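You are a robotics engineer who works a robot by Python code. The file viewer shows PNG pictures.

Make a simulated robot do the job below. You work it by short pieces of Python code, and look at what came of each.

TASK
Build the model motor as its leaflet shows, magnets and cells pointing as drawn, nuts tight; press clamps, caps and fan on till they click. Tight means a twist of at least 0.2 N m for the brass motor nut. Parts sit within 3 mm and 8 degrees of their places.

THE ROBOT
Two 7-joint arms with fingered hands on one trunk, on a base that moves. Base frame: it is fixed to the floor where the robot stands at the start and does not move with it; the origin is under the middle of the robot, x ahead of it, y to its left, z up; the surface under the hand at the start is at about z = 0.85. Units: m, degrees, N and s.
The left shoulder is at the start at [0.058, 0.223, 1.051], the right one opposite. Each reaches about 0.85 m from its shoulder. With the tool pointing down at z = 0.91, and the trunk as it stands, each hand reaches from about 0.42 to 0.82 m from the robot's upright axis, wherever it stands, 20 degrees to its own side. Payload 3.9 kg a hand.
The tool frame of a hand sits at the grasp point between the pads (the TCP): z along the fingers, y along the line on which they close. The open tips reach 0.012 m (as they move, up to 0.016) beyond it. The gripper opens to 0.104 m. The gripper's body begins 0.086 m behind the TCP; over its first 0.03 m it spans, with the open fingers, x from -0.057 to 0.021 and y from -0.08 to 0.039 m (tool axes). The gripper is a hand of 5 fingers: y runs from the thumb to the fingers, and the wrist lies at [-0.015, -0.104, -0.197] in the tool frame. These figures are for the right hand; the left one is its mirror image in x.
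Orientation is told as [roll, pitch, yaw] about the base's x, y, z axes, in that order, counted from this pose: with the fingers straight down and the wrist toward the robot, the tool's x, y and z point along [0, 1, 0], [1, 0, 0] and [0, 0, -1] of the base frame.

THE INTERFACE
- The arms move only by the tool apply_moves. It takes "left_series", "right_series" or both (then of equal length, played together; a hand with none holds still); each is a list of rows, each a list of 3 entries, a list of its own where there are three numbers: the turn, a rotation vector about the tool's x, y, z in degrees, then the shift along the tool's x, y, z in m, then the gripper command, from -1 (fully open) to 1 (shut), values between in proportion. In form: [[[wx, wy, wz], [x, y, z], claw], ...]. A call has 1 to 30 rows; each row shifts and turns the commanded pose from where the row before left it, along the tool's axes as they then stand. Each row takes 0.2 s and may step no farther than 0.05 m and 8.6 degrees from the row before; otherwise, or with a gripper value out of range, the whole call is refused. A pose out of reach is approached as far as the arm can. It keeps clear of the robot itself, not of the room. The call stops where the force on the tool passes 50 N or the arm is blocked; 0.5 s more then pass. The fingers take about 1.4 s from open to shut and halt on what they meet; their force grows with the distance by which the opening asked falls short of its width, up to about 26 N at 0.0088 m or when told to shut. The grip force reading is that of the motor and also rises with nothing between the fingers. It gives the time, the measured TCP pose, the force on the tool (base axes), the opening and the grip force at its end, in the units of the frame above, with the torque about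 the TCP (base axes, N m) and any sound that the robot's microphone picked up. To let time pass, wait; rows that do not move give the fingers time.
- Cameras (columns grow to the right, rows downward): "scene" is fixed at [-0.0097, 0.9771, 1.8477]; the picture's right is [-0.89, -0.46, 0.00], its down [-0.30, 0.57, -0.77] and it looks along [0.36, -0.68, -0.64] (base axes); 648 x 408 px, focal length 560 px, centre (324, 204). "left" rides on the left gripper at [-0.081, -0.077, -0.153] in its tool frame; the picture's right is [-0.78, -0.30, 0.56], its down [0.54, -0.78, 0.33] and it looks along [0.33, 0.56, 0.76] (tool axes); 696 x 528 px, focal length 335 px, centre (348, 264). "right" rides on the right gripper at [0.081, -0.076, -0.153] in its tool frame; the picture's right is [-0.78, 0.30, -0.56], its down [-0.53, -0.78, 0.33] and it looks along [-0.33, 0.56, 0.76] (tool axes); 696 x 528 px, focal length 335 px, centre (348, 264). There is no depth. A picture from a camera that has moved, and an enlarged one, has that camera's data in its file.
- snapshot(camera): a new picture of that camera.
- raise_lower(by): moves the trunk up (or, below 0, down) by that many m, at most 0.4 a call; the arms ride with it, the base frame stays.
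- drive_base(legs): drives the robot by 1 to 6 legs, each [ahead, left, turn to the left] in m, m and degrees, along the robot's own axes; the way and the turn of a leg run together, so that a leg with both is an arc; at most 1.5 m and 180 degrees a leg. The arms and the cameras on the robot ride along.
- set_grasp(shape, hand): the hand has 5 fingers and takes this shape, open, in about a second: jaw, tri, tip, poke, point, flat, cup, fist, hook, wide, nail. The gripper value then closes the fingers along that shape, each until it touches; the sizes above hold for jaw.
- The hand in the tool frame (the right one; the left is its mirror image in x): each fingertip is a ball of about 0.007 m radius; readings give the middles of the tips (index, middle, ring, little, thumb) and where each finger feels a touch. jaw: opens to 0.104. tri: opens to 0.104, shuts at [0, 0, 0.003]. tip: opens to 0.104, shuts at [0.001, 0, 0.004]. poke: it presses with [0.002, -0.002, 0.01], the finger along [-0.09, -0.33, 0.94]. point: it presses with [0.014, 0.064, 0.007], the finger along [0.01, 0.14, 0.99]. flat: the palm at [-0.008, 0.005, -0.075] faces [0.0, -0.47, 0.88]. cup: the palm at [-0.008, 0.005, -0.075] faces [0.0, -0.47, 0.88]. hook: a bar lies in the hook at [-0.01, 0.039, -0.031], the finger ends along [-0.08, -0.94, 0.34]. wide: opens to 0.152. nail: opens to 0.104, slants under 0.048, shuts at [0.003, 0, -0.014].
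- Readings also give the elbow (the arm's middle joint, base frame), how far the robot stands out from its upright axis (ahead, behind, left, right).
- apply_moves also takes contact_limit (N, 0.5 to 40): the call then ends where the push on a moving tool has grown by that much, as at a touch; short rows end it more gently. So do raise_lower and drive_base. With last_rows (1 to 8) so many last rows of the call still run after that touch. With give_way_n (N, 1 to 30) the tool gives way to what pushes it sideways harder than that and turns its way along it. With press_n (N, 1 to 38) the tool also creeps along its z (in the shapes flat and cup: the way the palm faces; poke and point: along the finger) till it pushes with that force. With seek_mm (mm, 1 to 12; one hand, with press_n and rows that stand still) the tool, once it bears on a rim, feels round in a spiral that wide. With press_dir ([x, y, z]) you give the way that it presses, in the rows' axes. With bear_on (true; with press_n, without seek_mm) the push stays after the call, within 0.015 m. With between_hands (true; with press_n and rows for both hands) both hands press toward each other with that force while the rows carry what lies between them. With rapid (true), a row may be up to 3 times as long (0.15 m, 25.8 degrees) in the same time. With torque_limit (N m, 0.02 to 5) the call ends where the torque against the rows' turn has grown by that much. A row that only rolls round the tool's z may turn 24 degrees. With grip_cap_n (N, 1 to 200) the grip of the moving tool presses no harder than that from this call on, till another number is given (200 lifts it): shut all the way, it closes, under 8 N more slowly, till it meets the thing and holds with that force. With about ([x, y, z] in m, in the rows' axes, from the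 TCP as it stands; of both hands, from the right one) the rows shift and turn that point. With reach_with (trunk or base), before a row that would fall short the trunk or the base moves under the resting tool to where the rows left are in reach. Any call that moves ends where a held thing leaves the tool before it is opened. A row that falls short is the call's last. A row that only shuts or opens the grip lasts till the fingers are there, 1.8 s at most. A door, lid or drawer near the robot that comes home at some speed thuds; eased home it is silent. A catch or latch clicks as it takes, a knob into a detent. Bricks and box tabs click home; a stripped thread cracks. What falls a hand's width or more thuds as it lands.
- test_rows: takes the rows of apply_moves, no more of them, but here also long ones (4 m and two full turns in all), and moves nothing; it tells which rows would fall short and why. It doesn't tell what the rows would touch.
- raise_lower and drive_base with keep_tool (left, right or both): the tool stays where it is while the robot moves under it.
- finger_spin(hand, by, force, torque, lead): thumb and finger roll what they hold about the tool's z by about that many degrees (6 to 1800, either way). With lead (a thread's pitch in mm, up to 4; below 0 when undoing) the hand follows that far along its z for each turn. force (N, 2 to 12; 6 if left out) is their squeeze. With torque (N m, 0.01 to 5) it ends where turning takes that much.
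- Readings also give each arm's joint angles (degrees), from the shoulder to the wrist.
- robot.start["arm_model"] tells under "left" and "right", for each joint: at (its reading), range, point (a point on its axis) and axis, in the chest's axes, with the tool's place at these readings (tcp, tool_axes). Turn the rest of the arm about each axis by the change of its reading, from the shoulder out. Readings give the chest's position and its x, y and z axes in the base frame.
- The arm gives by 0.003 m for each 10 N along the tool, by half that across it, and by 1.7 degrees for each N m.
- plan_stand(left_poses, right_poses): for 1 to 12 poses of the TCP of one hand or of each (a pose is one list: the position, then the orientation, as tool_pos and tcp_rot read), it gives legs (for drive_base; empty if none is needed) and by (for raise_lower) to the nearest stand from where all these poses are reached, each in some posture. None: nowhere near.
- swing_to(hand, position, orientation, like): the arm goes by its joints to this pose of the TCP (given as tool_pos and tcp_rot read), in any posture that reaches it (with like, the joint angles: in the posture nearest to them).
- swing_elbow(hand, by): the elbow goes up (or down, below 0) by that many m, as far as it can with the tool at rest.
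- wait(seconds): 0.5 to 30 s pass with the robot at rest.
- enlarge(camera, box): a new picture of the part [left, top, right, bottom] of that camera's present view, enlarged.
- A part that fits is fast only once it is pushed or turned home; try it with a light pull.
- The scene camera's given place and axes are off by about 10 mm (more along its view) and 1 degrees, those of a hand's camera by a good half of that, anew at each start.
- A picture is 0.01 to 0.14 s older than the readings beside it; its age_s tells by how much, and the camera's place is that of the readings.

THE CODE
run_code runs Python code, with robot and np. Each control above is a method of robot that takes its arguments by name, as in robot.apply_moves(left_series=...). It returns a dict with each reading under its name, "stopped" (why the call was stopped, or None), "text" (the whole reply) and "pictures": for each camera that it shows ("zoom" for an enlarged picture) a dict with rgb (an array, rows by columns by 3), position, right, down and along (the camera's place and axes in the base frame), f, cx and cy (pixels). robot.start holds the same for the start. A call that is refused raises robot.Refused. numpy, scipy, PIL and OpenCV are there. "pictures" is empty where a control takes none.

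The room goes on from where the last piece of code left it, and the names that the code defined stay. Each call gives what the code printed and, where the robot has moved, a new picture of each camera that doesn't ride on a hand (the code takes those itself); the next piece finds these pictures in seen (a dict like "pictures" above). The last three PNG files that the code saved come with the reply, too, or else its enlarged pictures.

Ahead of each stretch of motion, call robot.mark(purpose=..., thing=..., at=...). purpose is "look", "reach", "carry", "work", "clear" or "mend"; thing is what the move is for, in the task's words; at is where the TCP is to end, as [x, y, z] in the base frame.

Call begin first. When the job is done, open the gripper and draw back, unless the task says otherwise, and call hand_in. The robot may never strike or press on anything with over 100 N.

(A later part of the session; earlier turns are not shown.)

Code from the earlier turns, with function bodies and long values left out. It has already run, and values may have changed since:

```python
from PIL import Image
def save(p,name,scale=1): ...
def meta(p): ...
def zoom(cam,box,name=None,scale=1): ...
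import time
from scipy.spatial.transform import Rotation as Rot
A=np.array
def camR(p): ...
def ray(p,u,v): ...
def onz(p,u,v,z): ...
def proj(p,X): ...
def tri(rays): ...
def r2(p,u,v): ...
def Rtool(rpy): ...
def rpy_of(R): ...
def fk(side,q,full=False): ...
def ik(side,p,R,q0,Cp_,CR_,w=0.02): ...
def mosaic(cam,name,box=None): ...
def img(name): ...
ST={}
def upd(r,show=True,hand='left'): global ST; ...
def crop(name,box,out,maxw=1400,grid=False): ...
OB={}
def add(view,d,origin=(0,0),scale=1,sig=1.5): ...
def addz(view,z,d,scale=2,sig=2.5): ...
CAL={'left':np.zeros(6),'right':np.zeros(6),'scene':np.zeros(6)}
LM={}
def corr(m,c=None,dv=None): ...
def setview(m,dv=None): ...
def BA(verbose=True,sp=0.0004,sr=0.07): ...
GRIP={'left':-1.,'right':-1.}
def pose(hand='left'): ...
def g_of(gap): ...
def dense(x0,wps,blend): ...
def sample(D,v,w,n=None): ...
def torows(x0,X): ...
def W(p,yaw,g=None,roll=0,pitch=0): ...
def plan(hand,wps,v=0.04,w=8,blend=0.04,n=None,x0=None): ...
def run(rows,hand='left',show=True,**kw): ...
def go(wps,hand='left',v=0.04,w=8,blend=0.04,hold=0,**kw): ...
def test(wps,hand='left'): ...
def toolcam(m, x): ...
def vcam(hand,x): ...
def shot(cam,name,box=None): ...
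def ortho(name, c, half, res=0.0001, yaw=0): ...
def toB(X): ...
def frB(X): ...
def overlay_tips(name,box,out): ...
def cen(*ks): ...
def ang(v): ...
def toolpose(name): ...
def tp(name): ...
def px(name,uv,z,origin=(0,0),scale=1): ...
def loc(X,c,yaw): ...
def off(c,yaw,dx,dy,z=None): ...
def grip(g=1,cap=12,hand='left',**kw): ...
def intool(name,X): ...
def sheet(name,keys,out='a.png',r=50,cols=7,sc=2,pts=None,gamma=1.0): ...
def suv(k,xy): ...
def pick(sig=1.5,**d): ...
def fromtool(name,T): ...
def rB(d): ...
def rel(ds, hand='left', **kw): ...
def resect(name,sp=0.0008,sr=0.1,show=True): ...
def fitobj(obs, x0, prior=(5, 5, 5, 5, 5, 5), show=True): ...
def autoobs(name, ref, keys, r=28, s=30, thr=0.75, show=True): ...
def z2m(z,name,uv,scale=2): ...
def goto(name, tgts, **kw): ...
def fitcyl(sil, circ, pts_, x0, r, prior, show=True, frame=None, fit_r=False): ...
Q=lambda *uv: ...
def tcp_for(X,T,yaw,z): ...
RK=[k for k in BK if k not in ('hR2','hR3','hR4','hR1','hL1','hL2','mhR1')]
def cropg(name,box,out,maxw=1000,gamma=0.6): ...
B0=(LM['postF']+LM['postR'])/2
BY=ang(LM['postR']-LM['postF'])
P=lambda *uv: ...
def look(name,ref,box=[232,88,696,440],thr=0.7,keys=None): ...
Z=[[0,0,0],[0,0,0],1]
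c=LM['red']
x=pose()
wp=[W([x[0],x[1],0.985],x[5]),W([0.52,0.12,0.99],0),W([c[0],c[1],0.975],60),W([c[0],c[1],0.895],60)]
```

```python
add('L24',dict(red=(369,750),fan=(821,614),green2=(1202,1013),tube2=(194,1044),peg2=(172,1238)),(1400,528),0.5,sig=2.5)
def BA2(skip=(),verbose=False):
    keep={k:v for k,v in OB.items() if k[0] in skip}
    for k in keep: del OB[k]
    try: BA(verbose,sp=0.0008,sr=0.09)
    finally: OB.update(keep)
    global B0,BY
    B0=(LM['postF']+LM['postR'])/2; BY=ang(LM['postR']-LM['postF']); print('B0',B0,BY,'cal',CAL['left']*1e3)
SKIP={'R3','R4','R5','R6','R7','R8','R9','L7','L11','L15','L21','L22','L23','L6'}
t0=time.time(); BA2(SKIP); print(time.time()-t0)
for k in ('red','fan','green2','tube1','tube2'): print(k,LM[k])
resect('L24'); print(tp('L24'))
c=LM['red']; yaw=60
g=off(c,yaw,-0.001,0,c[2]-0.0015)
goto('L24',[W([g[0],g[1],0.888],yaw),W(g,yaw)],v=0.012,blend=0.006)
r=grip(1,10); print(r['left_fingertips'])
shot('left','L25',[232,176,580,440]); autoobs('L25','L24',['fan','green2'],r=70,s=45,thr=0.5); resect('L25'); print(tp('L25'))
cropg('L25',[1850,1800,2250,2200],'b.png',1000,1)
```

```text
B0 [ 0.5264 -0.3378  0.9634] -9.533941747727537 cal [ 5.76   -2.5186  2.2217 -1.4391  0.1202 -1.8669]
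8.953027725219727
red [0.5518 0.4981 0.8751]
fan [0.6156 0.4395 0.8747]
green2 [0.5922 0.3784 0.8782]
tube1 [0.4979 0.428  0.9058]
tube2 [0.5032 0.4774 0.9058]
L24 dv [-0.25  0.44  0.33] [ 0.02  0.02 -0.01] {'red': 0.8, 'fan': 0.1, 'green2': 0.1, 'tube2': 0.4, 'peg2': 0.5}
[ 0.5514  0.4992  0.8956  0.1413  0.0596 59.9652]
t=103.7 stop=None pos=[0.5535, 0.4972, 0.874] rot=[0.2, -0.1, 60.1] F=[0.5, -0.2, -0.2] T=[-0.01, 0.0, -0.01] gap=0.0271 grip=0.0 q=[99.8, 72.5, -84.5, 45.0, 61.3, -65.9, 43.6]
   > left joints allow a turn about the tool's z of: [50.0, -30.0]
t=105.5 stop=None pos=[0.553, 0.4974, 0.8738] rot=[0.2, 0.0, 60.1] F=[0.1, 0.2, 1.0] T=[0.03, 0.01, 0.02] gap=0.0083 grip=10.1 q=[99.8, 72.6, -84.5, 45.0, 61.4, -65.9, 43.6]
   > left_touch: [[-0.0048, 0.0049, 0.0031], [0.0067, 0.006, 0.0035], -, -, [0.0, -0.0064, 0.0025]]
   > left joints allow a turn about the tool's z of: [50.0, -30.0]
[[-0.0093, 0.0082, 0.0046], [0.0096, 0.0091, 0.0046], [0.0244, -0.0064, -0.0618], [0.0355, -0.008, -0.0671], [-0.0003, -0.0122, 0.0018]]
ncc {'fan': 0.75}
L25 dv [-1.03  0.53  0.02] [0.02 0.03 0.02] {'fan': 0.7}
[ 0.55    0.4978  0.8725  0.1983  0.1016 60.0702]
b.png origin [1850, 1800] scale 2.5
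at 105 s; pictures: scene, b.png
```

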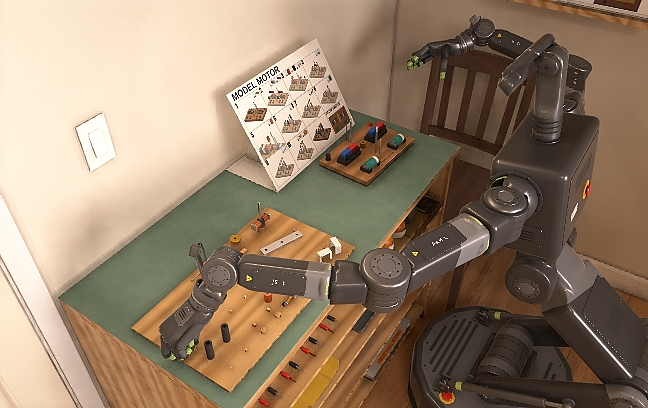

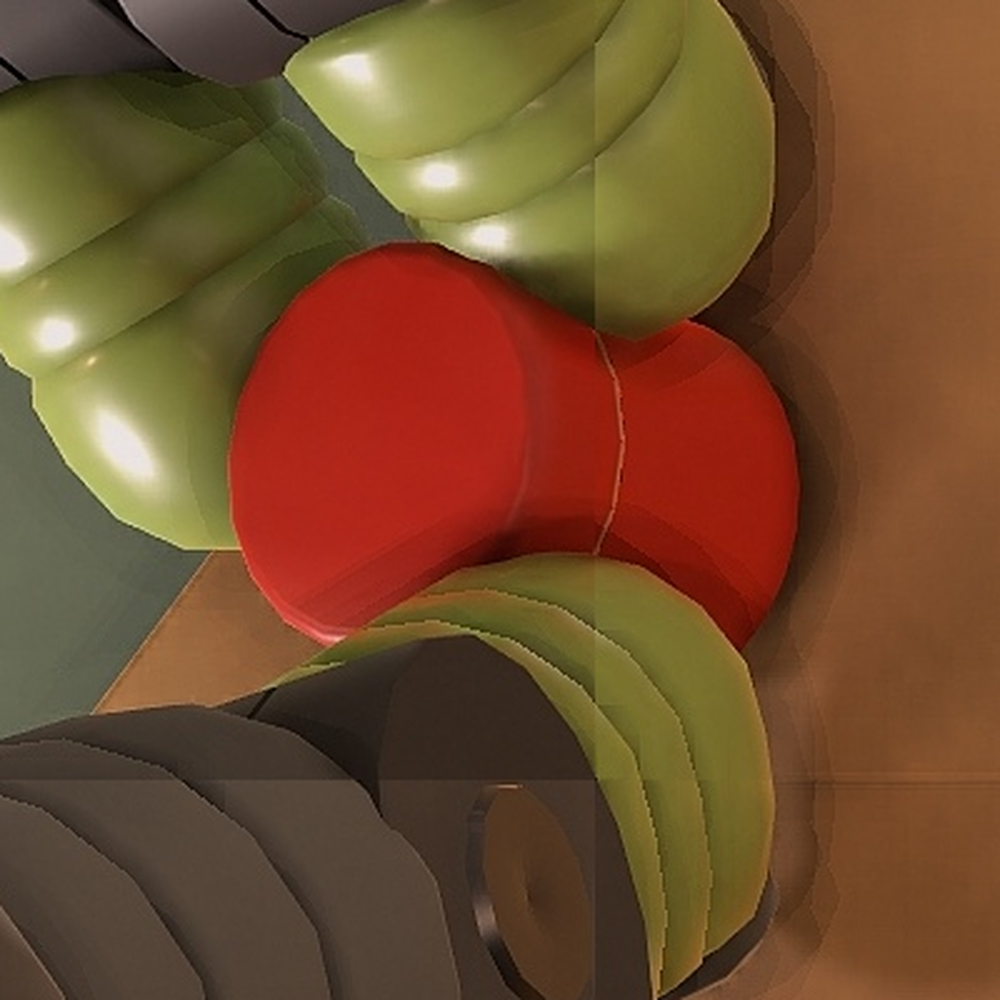

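```python
BK=[k for k in LM if LM[k][1]<-0.1]
yw=-70; tgt=tcp_for(LM['redpin'],[0,0,0],yw,0.905); x=pose()
robot.mark(purpose='carry',thing='red cap',at=[tgt[0],tgt[1],0.887])
go([W([x[0],x[1],1.0],x[5]),W([0.50,0.05,1.01],0),W([tgt[0],tgt[1],1.01],yw),W(tgt,yw)],blend=0.05,hold=1,v=0.045)
shot('left','L26',[232,88,696,528]); print(tp('L26'))
crop('L26',[1600,900,4176,3168],'a.png',1610)
cropg('L26',[1850,1800,2250,2200],'b.png',1000,1)
z=zoom('right',[195,255,285,323],'c.png',1)
```

```text
t=112.4 stop=None pos=[0.5514, -0.4594, 0.908] rot=[0.3, -0.1, -70.1] F=[0.5, -0.2, 0.6] T=[-0.01, -0.01, 0.01] gap=0.0079 grip=10.1 q=[104.5, -5.5, -86.1, 50.8, 96.0, -58.5, -8.0]
   > left_touch: [[-0.0066, 0.0057, 0.0032], [0.0055, 0.0054, 0.0043], -, -, [0.0001, -0.0078, 0.0027]]
   > left joints allow a turn about the tool's z of: [20.0, -70.0]
[  0.5522  -0.4581   0.9066   0.2845  -0.1741 -70.0598]
a.png origin [1600, 900] scale 0.625
b.png origin [1850, 1800] scale 2.5
at 112 s; pictures: scene, a.png, b.png, c.png
```

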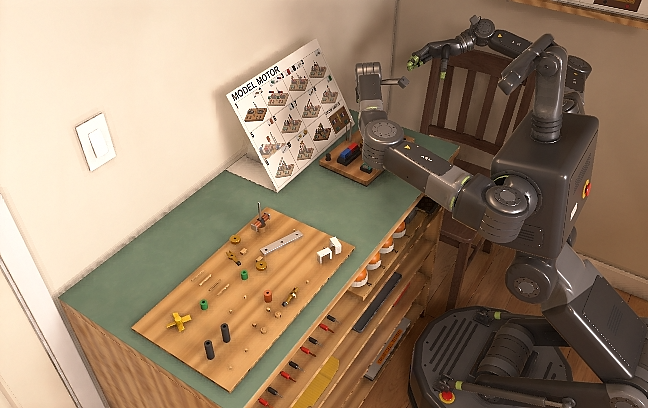

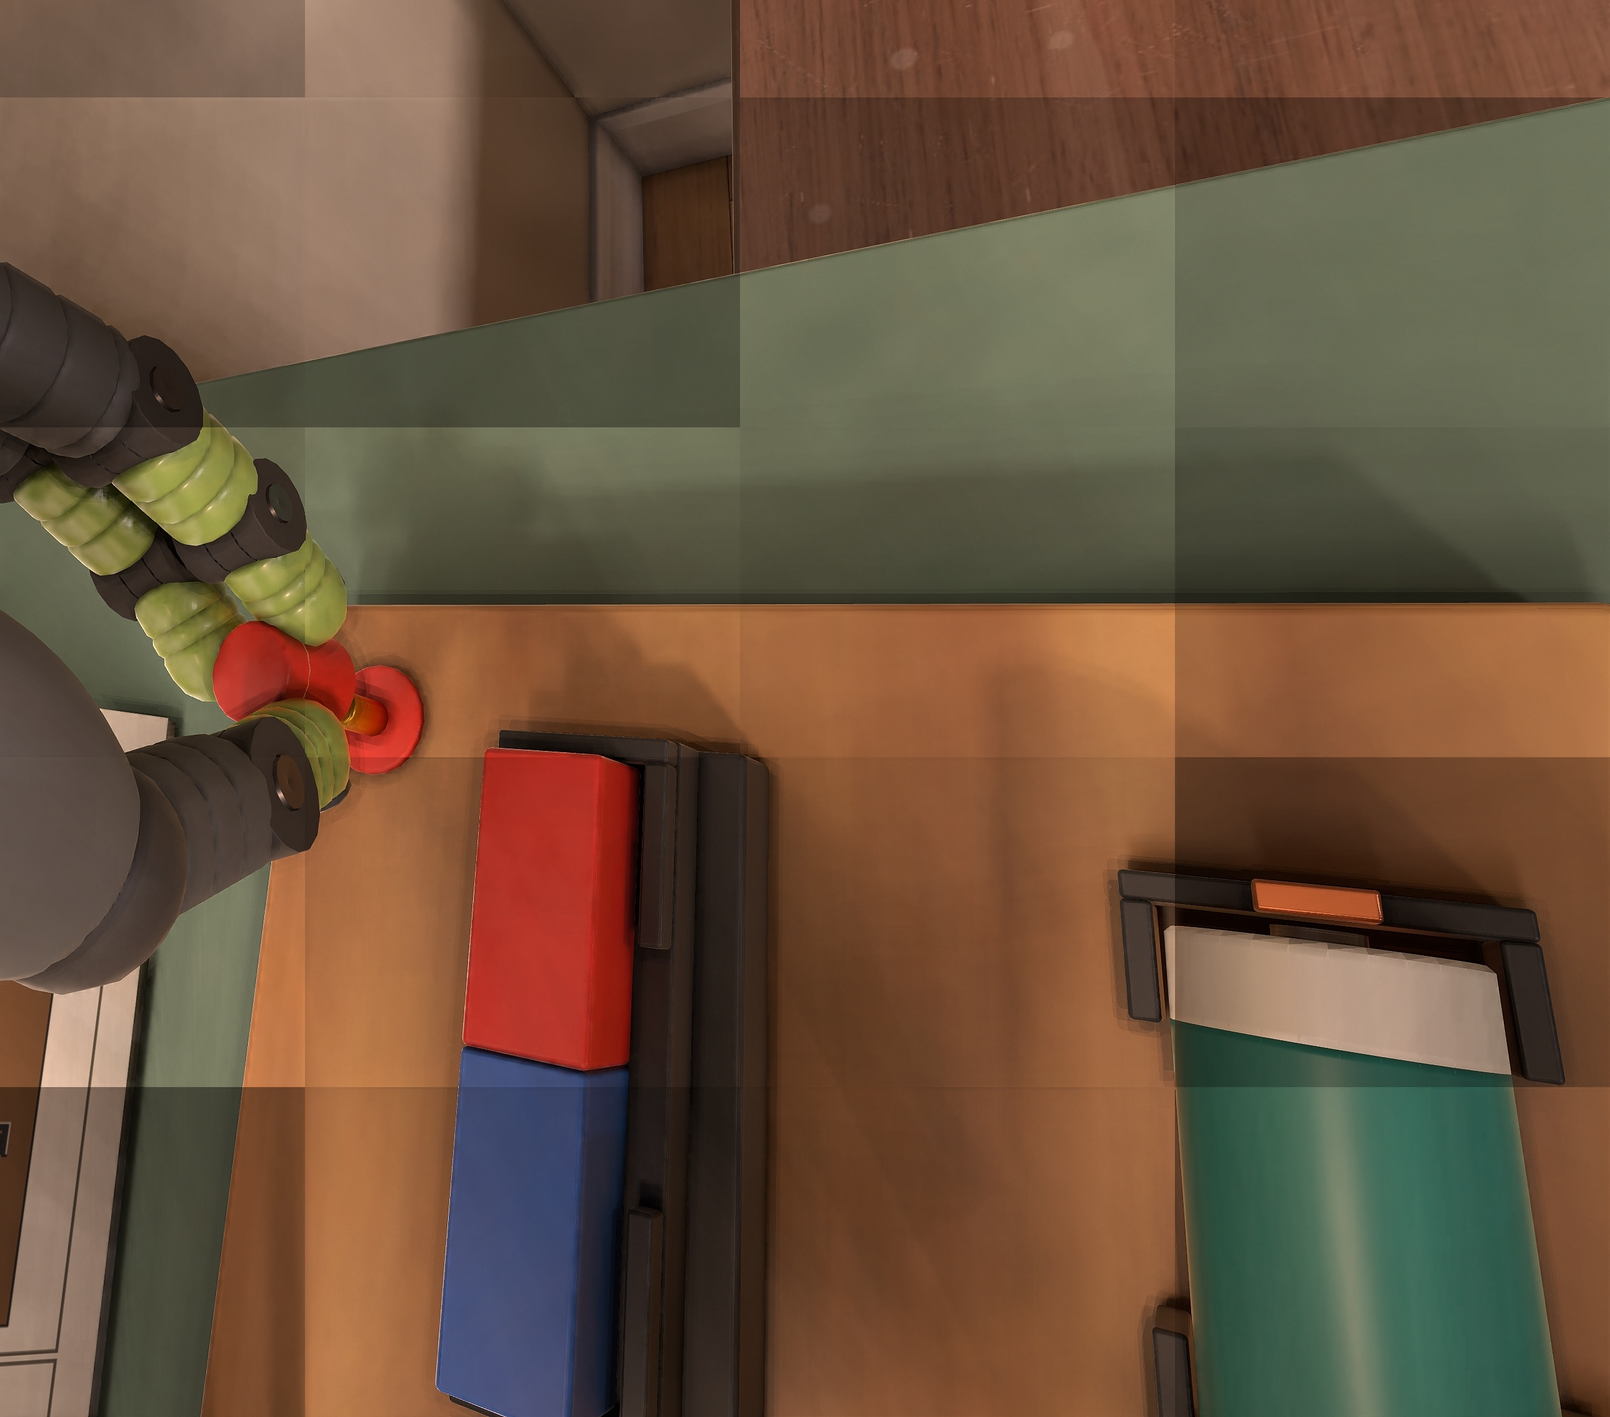

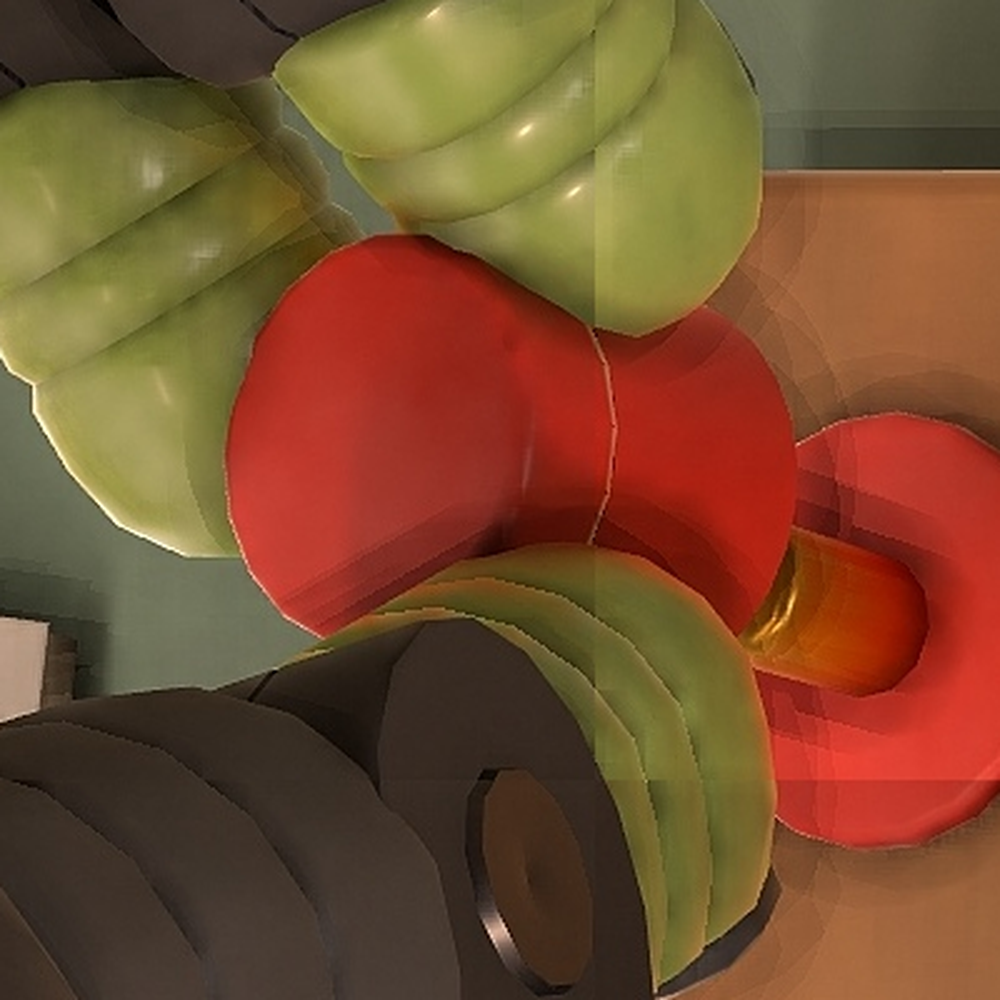

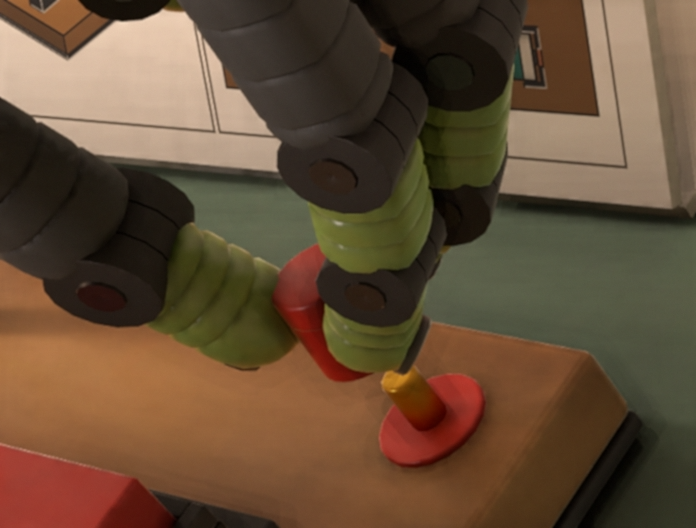

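```python
zr=zoom('right',[195,255,285,323])
shot('right','R11',[0,264,348,440]); autoobs('R11','R2',RK,thr=0.8,show=False); resect('R11')
add('L10',dict(redwash=(706,434)),(1400,900),1400/2100,sig=2); add('R2',dict(redwash=(1229,403)),(280,1450),sig=2); add('L5',dict(redwash=(1212,252)),(1500,100),0.5,sig=2.5); add('L14',dict(redwash=(625,367)),(1400,600),1500/1800,sig=2)
add('L26',dict(tabR=(1317,901),hR3=(1119,869),hR4=(1536,911),mhR2=(499,730),mhR3=(677,741),redwash=(377,719)),(1600,900),0.625,sig=2.5)
SKIP|={'R11','L25'}; BA2(SKIP); resect('L26'); resect('R11'); BK=[k for k in LM if LM[k][1]<-0.1]
print(toB(LM['redwash'])*1e3,toB(LM['redpin'])*1e3,toB(tp('L26')[:3])*1e3)
s=2.5;o=A([1850,1800]); P=lambda *uv:o+A(uv)/s; Q=lambda *uv:z2m(zr,'R11',uv,1)
circ=[('L26',-0.6,7.5,P(*uv)) for uv in [(226,460),(250,355),(310,272),(400,235),(250,580)]]+[('L26',-16,7.5,P(*uv)) for uv in [(797,470),(765,355),(770,590)]]+[('L26',0,6.9,P(525,440))]
circ+=[('R11',-0.6,7.5,Q(275,292)),('R11',-0.6,7.5,Q(295,258)),('R11',-16,7.5,Q(345,380))]
sil=[('R11',Q(290,326)),('R11',Q(315,362))]
zc=toB(tp('L26')[:3])[2]*1e3+1.5
x=fitcyl(sil,circ,[],[46,-115,zc,0,0,0],7.5,(5,5,1,3,3,.01),frame=frB)
Rm=Rot.from_euler('xyz',x[3:6],degrees=True); bot=x[:3]+Rm.apply([0,0,-16]); print('bottom',bot)
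capB=intool('L26',frB(bot*1e-3))
```

```text
R11 dv [-0.73  0.32  0.71] [0.07 0.11 0.05] {'bFL': 1.1, 'bearing': 0.4, 'hL4': 2.2, 'mhL2': 0.6, 'mhL4': 1.6, 'pinF': 1.1, 'postF': 1.6, 'bBR': 0.6, 'mhR4': 0.2}
B0 [ 0.5264 -0.3374  0.9634] -9.530420375448275 cal [ 5.4465 -2.2647  2.3505 -1.3455  0.1514 -1.8977]
L26 dv [ 0.59 -0.45  0.49] [-0.02 -0.02 -0.  ] {'tabR': 1.4, 'hR3': 1.4, 'hR4': 1.1, 'mhR2': 2.1, 'mhR3': 11.6, 'redwash': 0.8}
R11 dv [-0.75  0.36  0.63] [0.07 0.11 0.05] {'bFL': 1.1, 'bearing': 0.4, 'hL4': 2.1, 'mhL2': 0.6, 'mhL4': 1.6, 'pinF': 1.1, 'postF': 1.6, 'bBR': 0.6, 'mhR4': 0.2}
[  45.8679 -114.881   873.1708] [  46.2516 -114.9056  883.6651] [  46.124  -115.2129  907.1887]
cyl [  45.52 -115.94  909.76   -2.99    2.52   -0.  ] sd [0.22 0.19 0.24 1.49 0.86 0.01] res [ 0.2  2.1  0.7  0.5  0.4 -0.3  2.   0.4  2.   0.1  0.9 -2.2  0.8 -1.1]
bottom [  44.8145 -116.7748  893.8005]
at 112 s; pictures: 736_zoom.png, 737_zoom.png, 738_zoom.png
```

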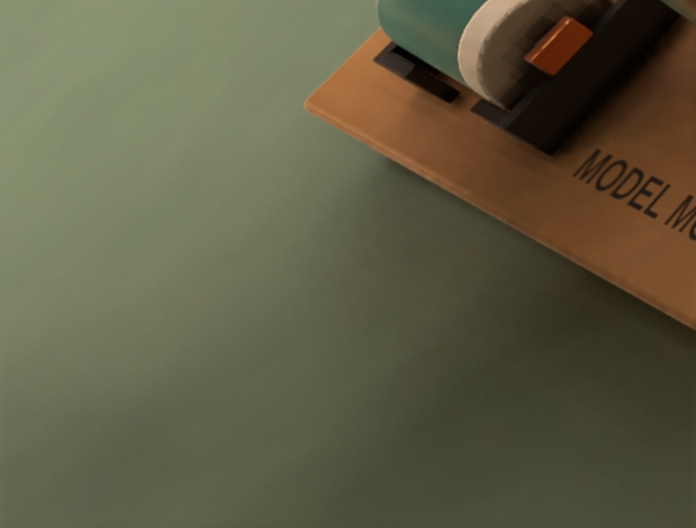

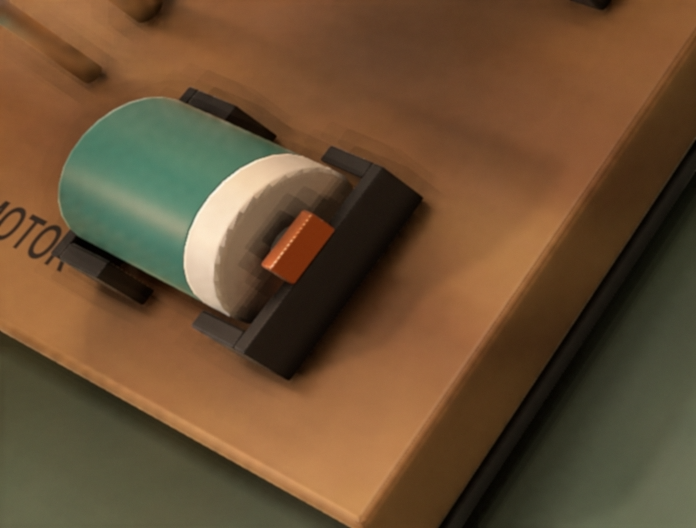

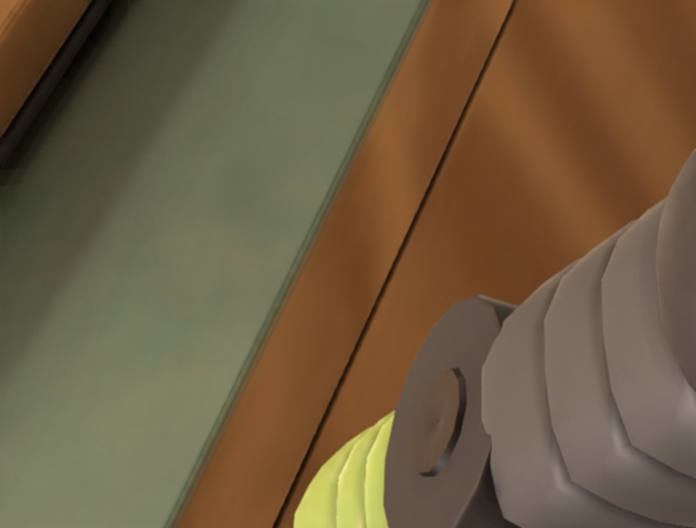

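```python
OB.pop(('L26','mhR3'))
def blank(): Image.new('RGB',(8,8)).save('z.png')
rel([(1.15,1.7,-6),(1.15,1.7,-21)],v=0.003,blend=0.001,contact_limit=4)
look('L27','L26',box=[232,176,696,440]); print(toB(fromtool('L27',capB))*1e3)
cropg('L27',[1850,1800,2250,2200],'b.png',600,1)
```

```text
t=114.3 stop=stopped in row 7 (left hand): the force on the tool changed by as much as was asked; the commanded pose now lies on the row's line, as far along as the tool got pos=[0.5528, -0.4575, 0.8961] rot=[0.3, -0.1, -70.1] F=[0.5, -0.1, 1.2] T=[-0.02, -0.03, -0.02] gap=0.0078 grip=10.3 q=[103.3, -5.1, -86.2, 51.4, 95.0, -57.8, -7.8]
   > left_touch: [[-0.0051, 0.0062, 0.0032], [0.0053, 0.0055, 0.0032], -, -, [-0.0005, -0.006, 0.0008]]
   > left joints allow a turn about the tool's z of: [20.0, -80.0]
   > stopped in row 7 (left hand): the force on the tool changed by as much as was asked; the commanded pose now lies on the row's line, as far along as the tool got
L27 dv [ 0.32 -0.12 -0.68] [-0.01 -0.01  0.05] {'hR3': 0.9, 'hR4': 0.8, 'mhR2': 1.6}
tool [  46.07 -114.29  895.86] [  0.26  -0.2  -70.11]
[  44.7467 -115.8567  882.474 ]
b.png origin [1850, 1800] scale 1.5
at 114 s; pictures: scene, b.png
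```

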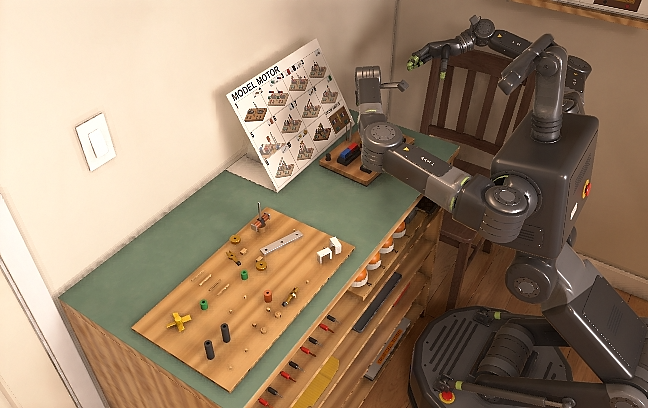

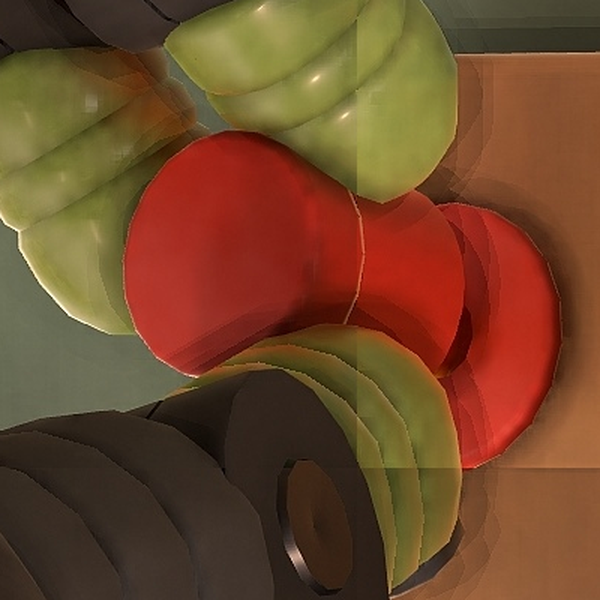

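```python
rel([(1.3,0.9,0.3),(1.3,0.9,-11)],v=0.002,blend=0.0005,contact_limit=4)
look('L28','L26',box=[232,176,696,440]); print(toB(fromtool('L28',capB))*1e3)
cropg('L28',[1850,1800,2250,2200],'b.png',600,1)
```

```text
t=116.1 stop=None pos=[0.553, -0.4576, 0.8882] rot=[0.4, -0.3, -70.1] F=[1.2, -1.0, 3.0] T=[-0.02, -0.03, 0.02] gap=0.0077 grip=10.1 q=[102.3, -4.9, -86.4, 51.8, 94.3, -56.9, -7.8]
   > left_touch: [[-0.0059, 0.0044, 0.0028], [0.0055, 0.0063, 0.0038], -, -, [-0.0005, -0.006, 0.002]]
   > left joints allow a turn about the tool's z of: [20.0, -80.0]
L28 dv [-0.31  0.62  1.95] [0.   0.01 0.09] {'tabR': 13.5, 'hR3': 25.0, 'mhR2': 4.4}
tool [  45.35 -113.26  888.65] [  0.22  -0.28 -69.98]
[  44.0328 -114.8454  875.2635]
b.png origin [1850, 1800] scale 1.5
at 116 s; pictures: scene, b.png
```

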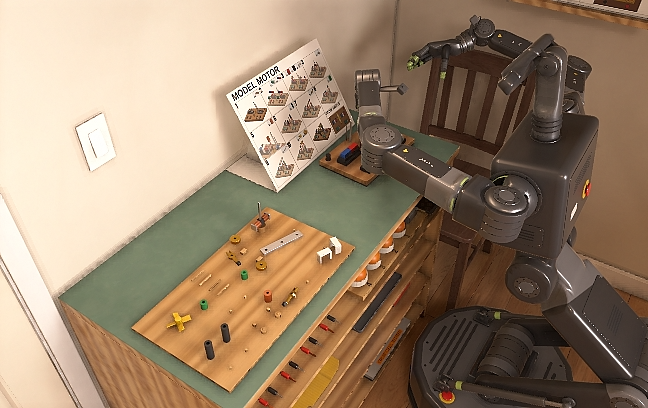

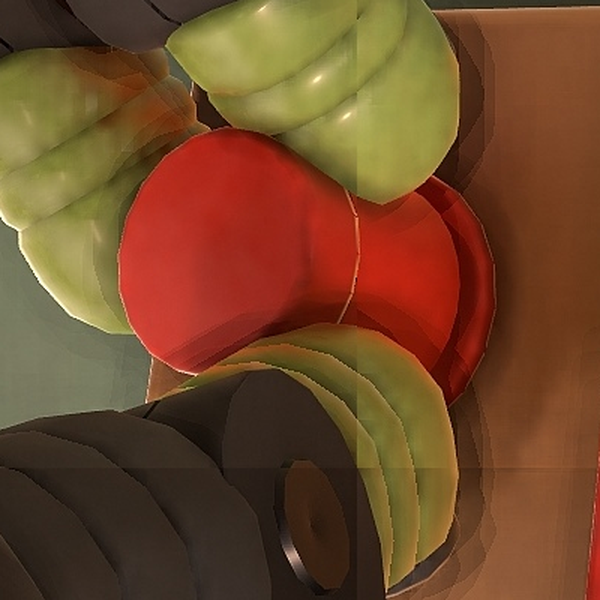

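```python
SKIP|={'L27','L28'}
robot.mark(purpose='work',thing='red cap',at=(pose()[:3]-[0,0,0.003]).tolist())
def pulltest(F,cap=5,extra=2.8):
    d=(F+extra)*0.00068; n=int(np.ceil(d/0.003))
    return run([[[0,0,0],[0,0,-d/n],1]]*n+[Z,Z],grip_cap_n=cap)
r=run([Z]*5,press_n=13,grip_cap_n=18)
if 'snap' in r['text'] or 'click' in r['text']: r=pulltest(r['left_ft_force'][2])
z=zoom('left',[308,300,375,367],'a.png',1)
```

```text
t=117.3 stop=None pos=[0.5527, -0.4572, 0.8845] rot=[0.5, -0.7, -70.0] F=[2.3, 0.5, 11.9] T=[-0.01, -0.03, 0.02] gap=0.0072 grip=18.0 q=[101.7, -4.9, -86.4, 51.6, 93.8, -56.3, -7.9]
   > left_touch: [[-0.0058, 0.0047, 0.0034], [0.0055, 0.0044, 0.006], -, -, [0.0008, -0.0058, 0.0022]]
   > left joints allow a turn about the tool's z of: [20.0, -80.0]
   > heard: snap
t=118.8 stop=None pos=[0.5528, -0.4569, 0.8871] rot=[0.1, -0.3, -70.1] F=[0.4, -2.0, -1.6] T=[0.01, 0.02, 0.0] gap=0.0076 grip=5.4 q=[102.0, -5.0, -86.0, 51.4, 94.0, -57.3, -8.1]
   > left_touch: [[-0.0066, 0.0059, 0.0028], [0.0048, 0.0062, 0.0033], -, -, [-0.0002, -0.0064, 0.002]]
   > left joints allow a turn about the tool's z of: [20.0, -80.0]
at 119 s; pictures: scene, a.png
```

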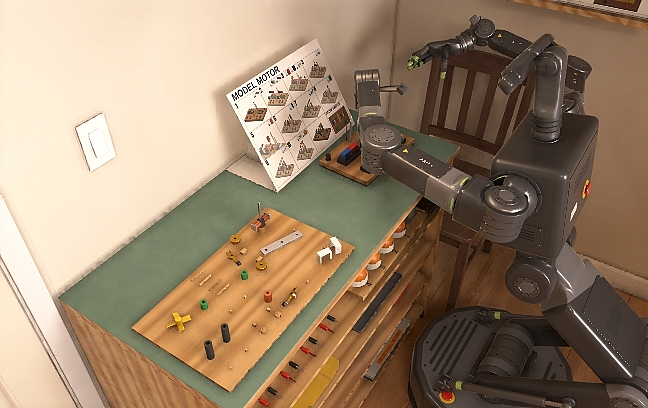

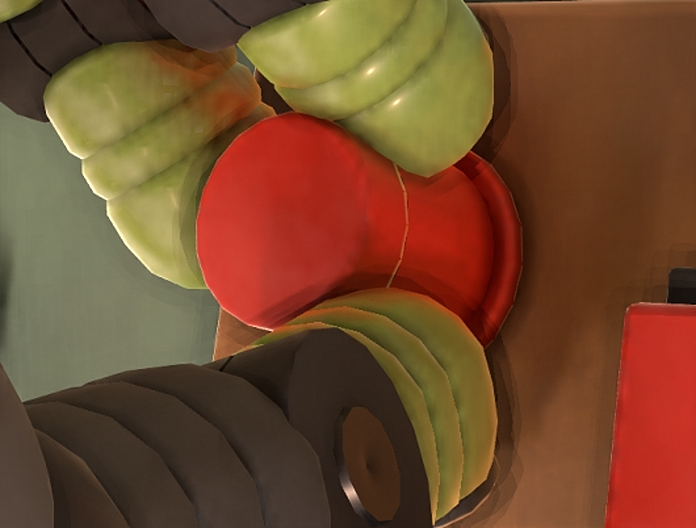

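```python
c=cen('cAa','cAb','cAc','cAd'); yaw=ang(cen('cAa','cAb')-cen('cAc','cAd')); print(c,yaw,np.linalg.norm(cen('cAa','cAb')-cen('cAc','cAd')))
x=pose()
wp=[W([x[0],x[1],1.0],x[5]),W([0.48,-0.2,1.01],-50),W([c[0],c[1],0.965],yaw,g_of(0.07))]
test(wp+[W([c[0],c[1],0.88],yaw)])
robot.mark(purpose='clear',thing='red cap',at=[x[0],x[1],0.99])
grip(g_of(0.026),10)
robot.mark(purpose='reach',thing='clamp',at=[c[0],c[1],0.883])
go(wp,blend=0.05,v=0.045)
r=upd(robot.set_grasp(shape='tip',hand='left')); GRIP['left']=-1
go([W([c[0],c[1],0.93],yaw,g_of(0.05)),W([c[0],c[1],0.903],yaw,g_of(0.046))],hold=1,v=0.02)
print(ST['left_fingertips'])
shot('left','L29',[232,88,580,440]); print(tp('L29'))
crop('L29',[1400,900,3480,2640],'a.png',1300)
z=zoom('right',[195,255,285,323],'c.png',1)
```

```text
[0.4124 0.081  0.885 ] -36.973952851924146 0.03259849973079206
every row is in reach
left fingertips at the last pose, as now bent (base frame): [[0.414, 0.068, 0.877], [0.424, 0.083, 0.877], [0.424, 0.103, 0.946], [0.429, 0.114, 0.951], [0.402, 0.088, 0.879]]
t=120.4 stop=None pos=[0.553, -0.457, 0.8876] rot=[0.1, -0.3, -70.1] F=[-0.2, -0.1, 0.6] T=[-0.02, -0.01, 0.04] gap=0.0262 grip=0.0 q=[102.0, -5.2, -85.9, 51.2, 94.0, -57.3, -8.2]
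   > left joints allow a turn about the tool's z of: [20.0, -80.0]
t=124.9 stop=None pos=[0.4129, 0.0825, 0.9681] rot=[0.1, 0.3, -36.8] F=[0.3, 0.1, 0.7] T=[0.01, 0.0, -0.01] gap=0.0681 grip=0.1 q=[113.2, 91.1, -79.9, 121.9, 100.9, -73.4, 2.9]
   > left joints allow a turn about the tool's z of: [170.0, -160.0]
t=125.8 stop=None pos=[0.4128, 0.0825, 0.968] rot=[0.1, 0.3, -36.8] F=[0.2, -1.2, -0.2] T=[-0.04, 0.02, -0.02] gap=0.098 grip=0.1 q=[113.2, 91.2, -79.9, 121.9, 100.9, -73.4, 2.9]
t=127.8 stop=None pos=[0.4127, 0.0794, 0.9022] rot=[-0.1, -0.2, -37.3] F=[0.5, -0.9, -0.2] T=[0.01, -0.03, -0.04] gap=0.042 grip=0.1 q=[106.1, 95.0, -85.0, 125.7, 95.8, -62.2, 0.8]
   > left joints allow a turn about the tool's z of: [180.0, -150.0]
[[-0.0008, 0.0284, 0.0042], [0.0087, -0.004, -0.0482], [0.0252, -0.0069, -0.0558], [0.036, -0.008, -0.0622], [0.0007, -0.0277, 0.0029]]
[  0.4118   0.0804   0.9011  -0.2414  -0.0698 -37.2861]
a.png origin [1400, 900] scale 0.625
at 128 s; pictures: scene, a.png, c.png
```

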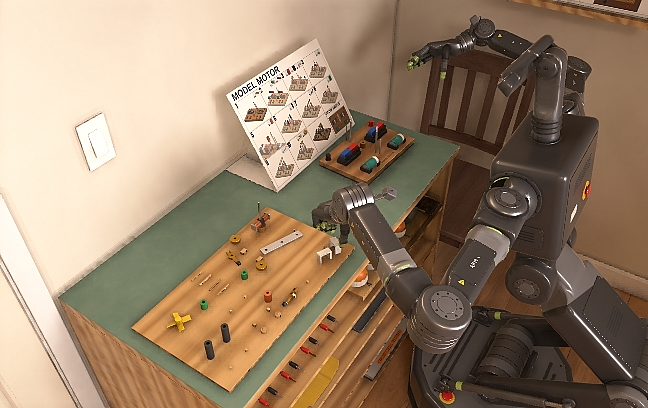

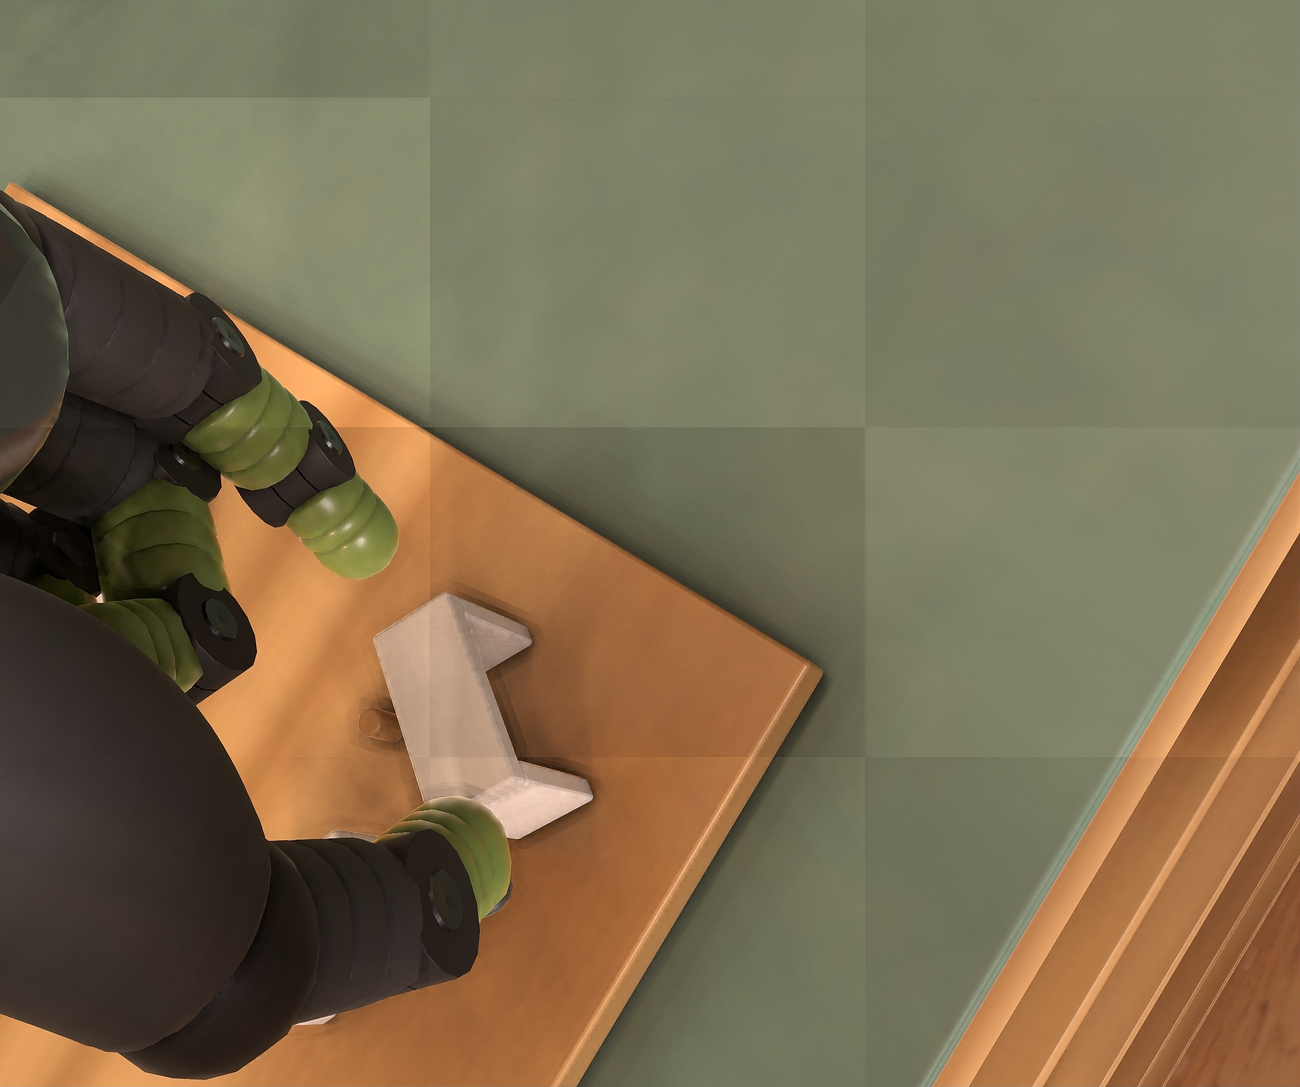

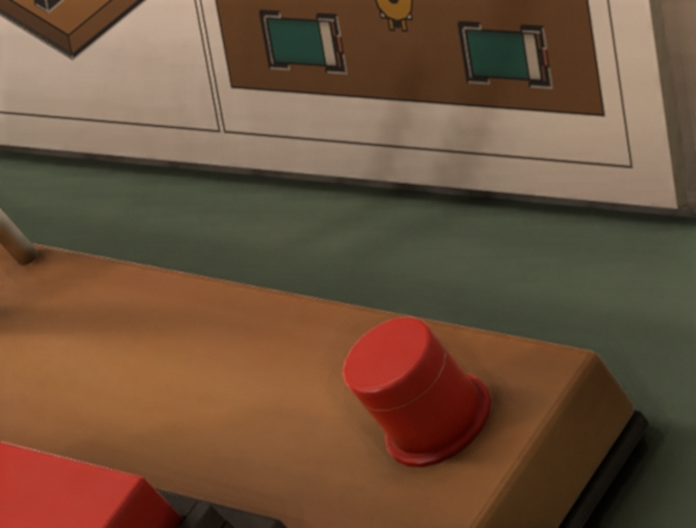

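```python
add('L29',dict(cAa=(373,638),cAb=(449,592),pegB=(371,721),trayBR=(9,183)),(1400,900),0.625,sig=2.5); resect('L29'); print(tp('L29'))
g=off(c,yaw,0.0,0,c[2]-0.0025)
goto('L29',[W([g[0],g[1],0.896],yaw),W(g,yaw)],v=0.01,blend=0.004)
r=grip(1,10); print(r['left_fingertips'])
shot('left','L30',[232,176,580,440]); print(tp('L30'))
crop('L30',[1700,1500,2600,2400],'a.png',900)
```

```text
L29 dv [ 0.84 -0.14  0.13] [ 0.    0.01 -0.01] {'cAa': 0.3, 'cAb': 1.9, 'pegB': 0.3, 'trayBR': 1.3}
[  0.4126   0.0802   0.9012  -0.2454  -0.0611 -37.2943]
t=128.7 stop=None pos=[0.4113, 0.0806, 0.8829] rot=[0.3, -0.4, -36.7] F=[0.2, -0.6, -0.5] T=[-0.03, 0.0, -0.02] gap=0.0458 grip=0.0 q=[103.8, 95.7, -86.7, 126.8, 92.8, -58.6, 1.5]
   > left joints allow a turn about the tool's z of: [190.0, -150.0]
t=130.5 stop=None pos=[0.4125, 0.0798, 0.8821] rot=[0.3, -0.4, -36.7] F=[-0.5, -0.8, -0.4] T=[0.03, 0.01, 0.04] gap=0.0294 grip=10.1 q=[103.7, 95.6, -86.8, 126.7, 92.6, -58.4, 1.5]
   > left_touch: [[0.0, 0.0168, 0.0046], -, -, -, [-0.0001, -0.0152, 0.0031]]
   > left joints allow a turn about the tool's z of: [190.0, -150.0]
[[0.0, 0.0217, 0.0036], [0.0089, -0.0034, -0.0534], [0.0249, -0.0075, -0.0621], [0.0356, -0.008, -0.067], [-0.0005, -0.0204, 0.0028]]
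[  0.4127   0.0795   0.8806   0.2644  -0.4002 -36.7456]
a.png origin [1700, 1500] scale 1.0
at 130 s; pictures: scene, a.png
```

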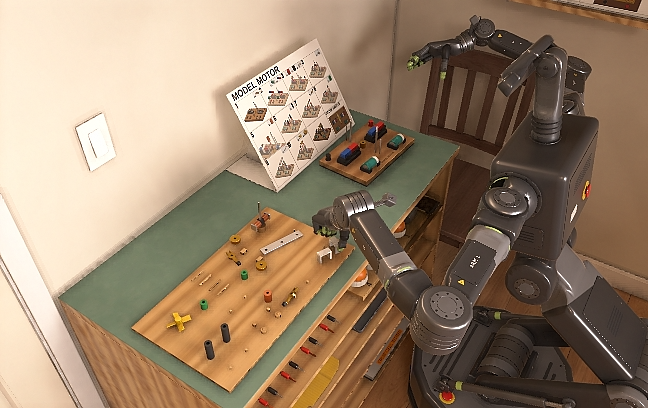

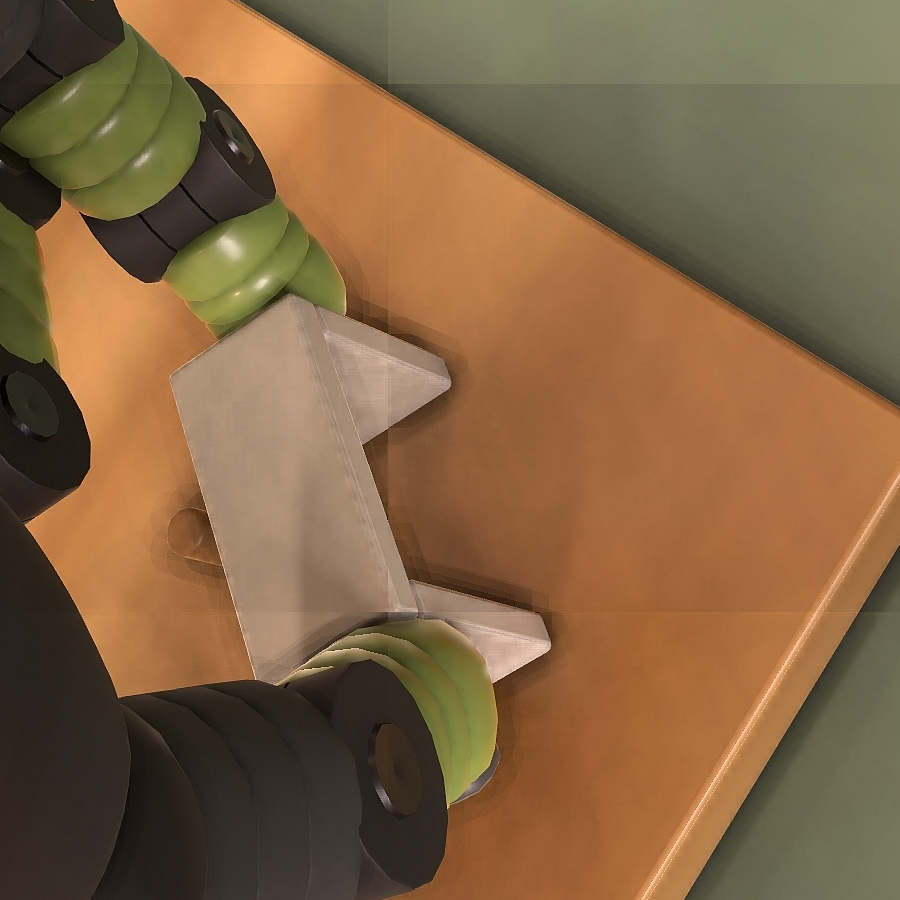

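```python
tgt=frB([0,-0.073,0.931]); x=pose()
robot.mark(purpose='carry',thing='clamp',at=[tgt[0],tgt[1],0.907])
go([W([x[0],x[1],1.01],x[5]),W([tgt[0],tgt[1],1.015],BY),W(tgt,BY)],blend=0.05,hold=1,v=0.045)
shot('left','L31',[232,88,580,528]); shot('right','R12',[0,176,348,440]); print(tp('L31'))
autoobs('R12','R2',RK,thr=0.8,show=False); resect('R12')
autoobs('L31','L10',[k for k in BK if k not in('redpin','redwash')],r=40,s=45,thr=0.7); resect('L31')
crop('L31',[1700,1500,2600,2400],'a.png',1125)
crop('R12',[750,1500,1450,2150],'b.png',1050)
```

```text
t=135.2 stop=None pos=[0.5134, -0.409, 0.9315] rot=[0.1, 0.3, -9.9] F=[-0.1, 0.5, 0.0] T=[0.02, -0.01, -0.01] gap=0.0282 grip=9.8 q=[113.8, -2.4, -91.4, 76.8, 67.9, -82.7, 78.2]
   > left_touch: [[0.0003, 0.0172, 0.0038], -, -, -, [0.0008, -0.0158, 0.0023]]
   > left joints allow a turn about the tool's z of: [110.0, -50.0]
[ 0.5127 -0.4096  0.9312 -0.0614  0.4246 -9.7667]
R12 dv [-0.14  0.43 -0.13] [ 0.02  0.08 -0.05] {'bFL': 1.1, 'hL4': 1.7, 'mhL2': 1.1, 'pinF': 1.5, 'postF': 1.0, 'bBR': 1.1}
ncc {'tabR': 0.76, 'bBR': 0.93, 'hR1': 0.92, 'hR3': 0.82, 'mhR2': 0.67, 'mhR3': 0.68}
L31 dv [ 1.45  1.07 -0.96] [ 0.04 -0.   -0.02] {'tabR': 14.1, 'bBR': 2.3, 'hR1': 2.8, 'hR3': 3.4}
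a.png origin [1700, 1500] scale 1.25
b.png origin [750, 1500] scale 1.5
at 135 s; pictures: scene, a.png, b.png
```

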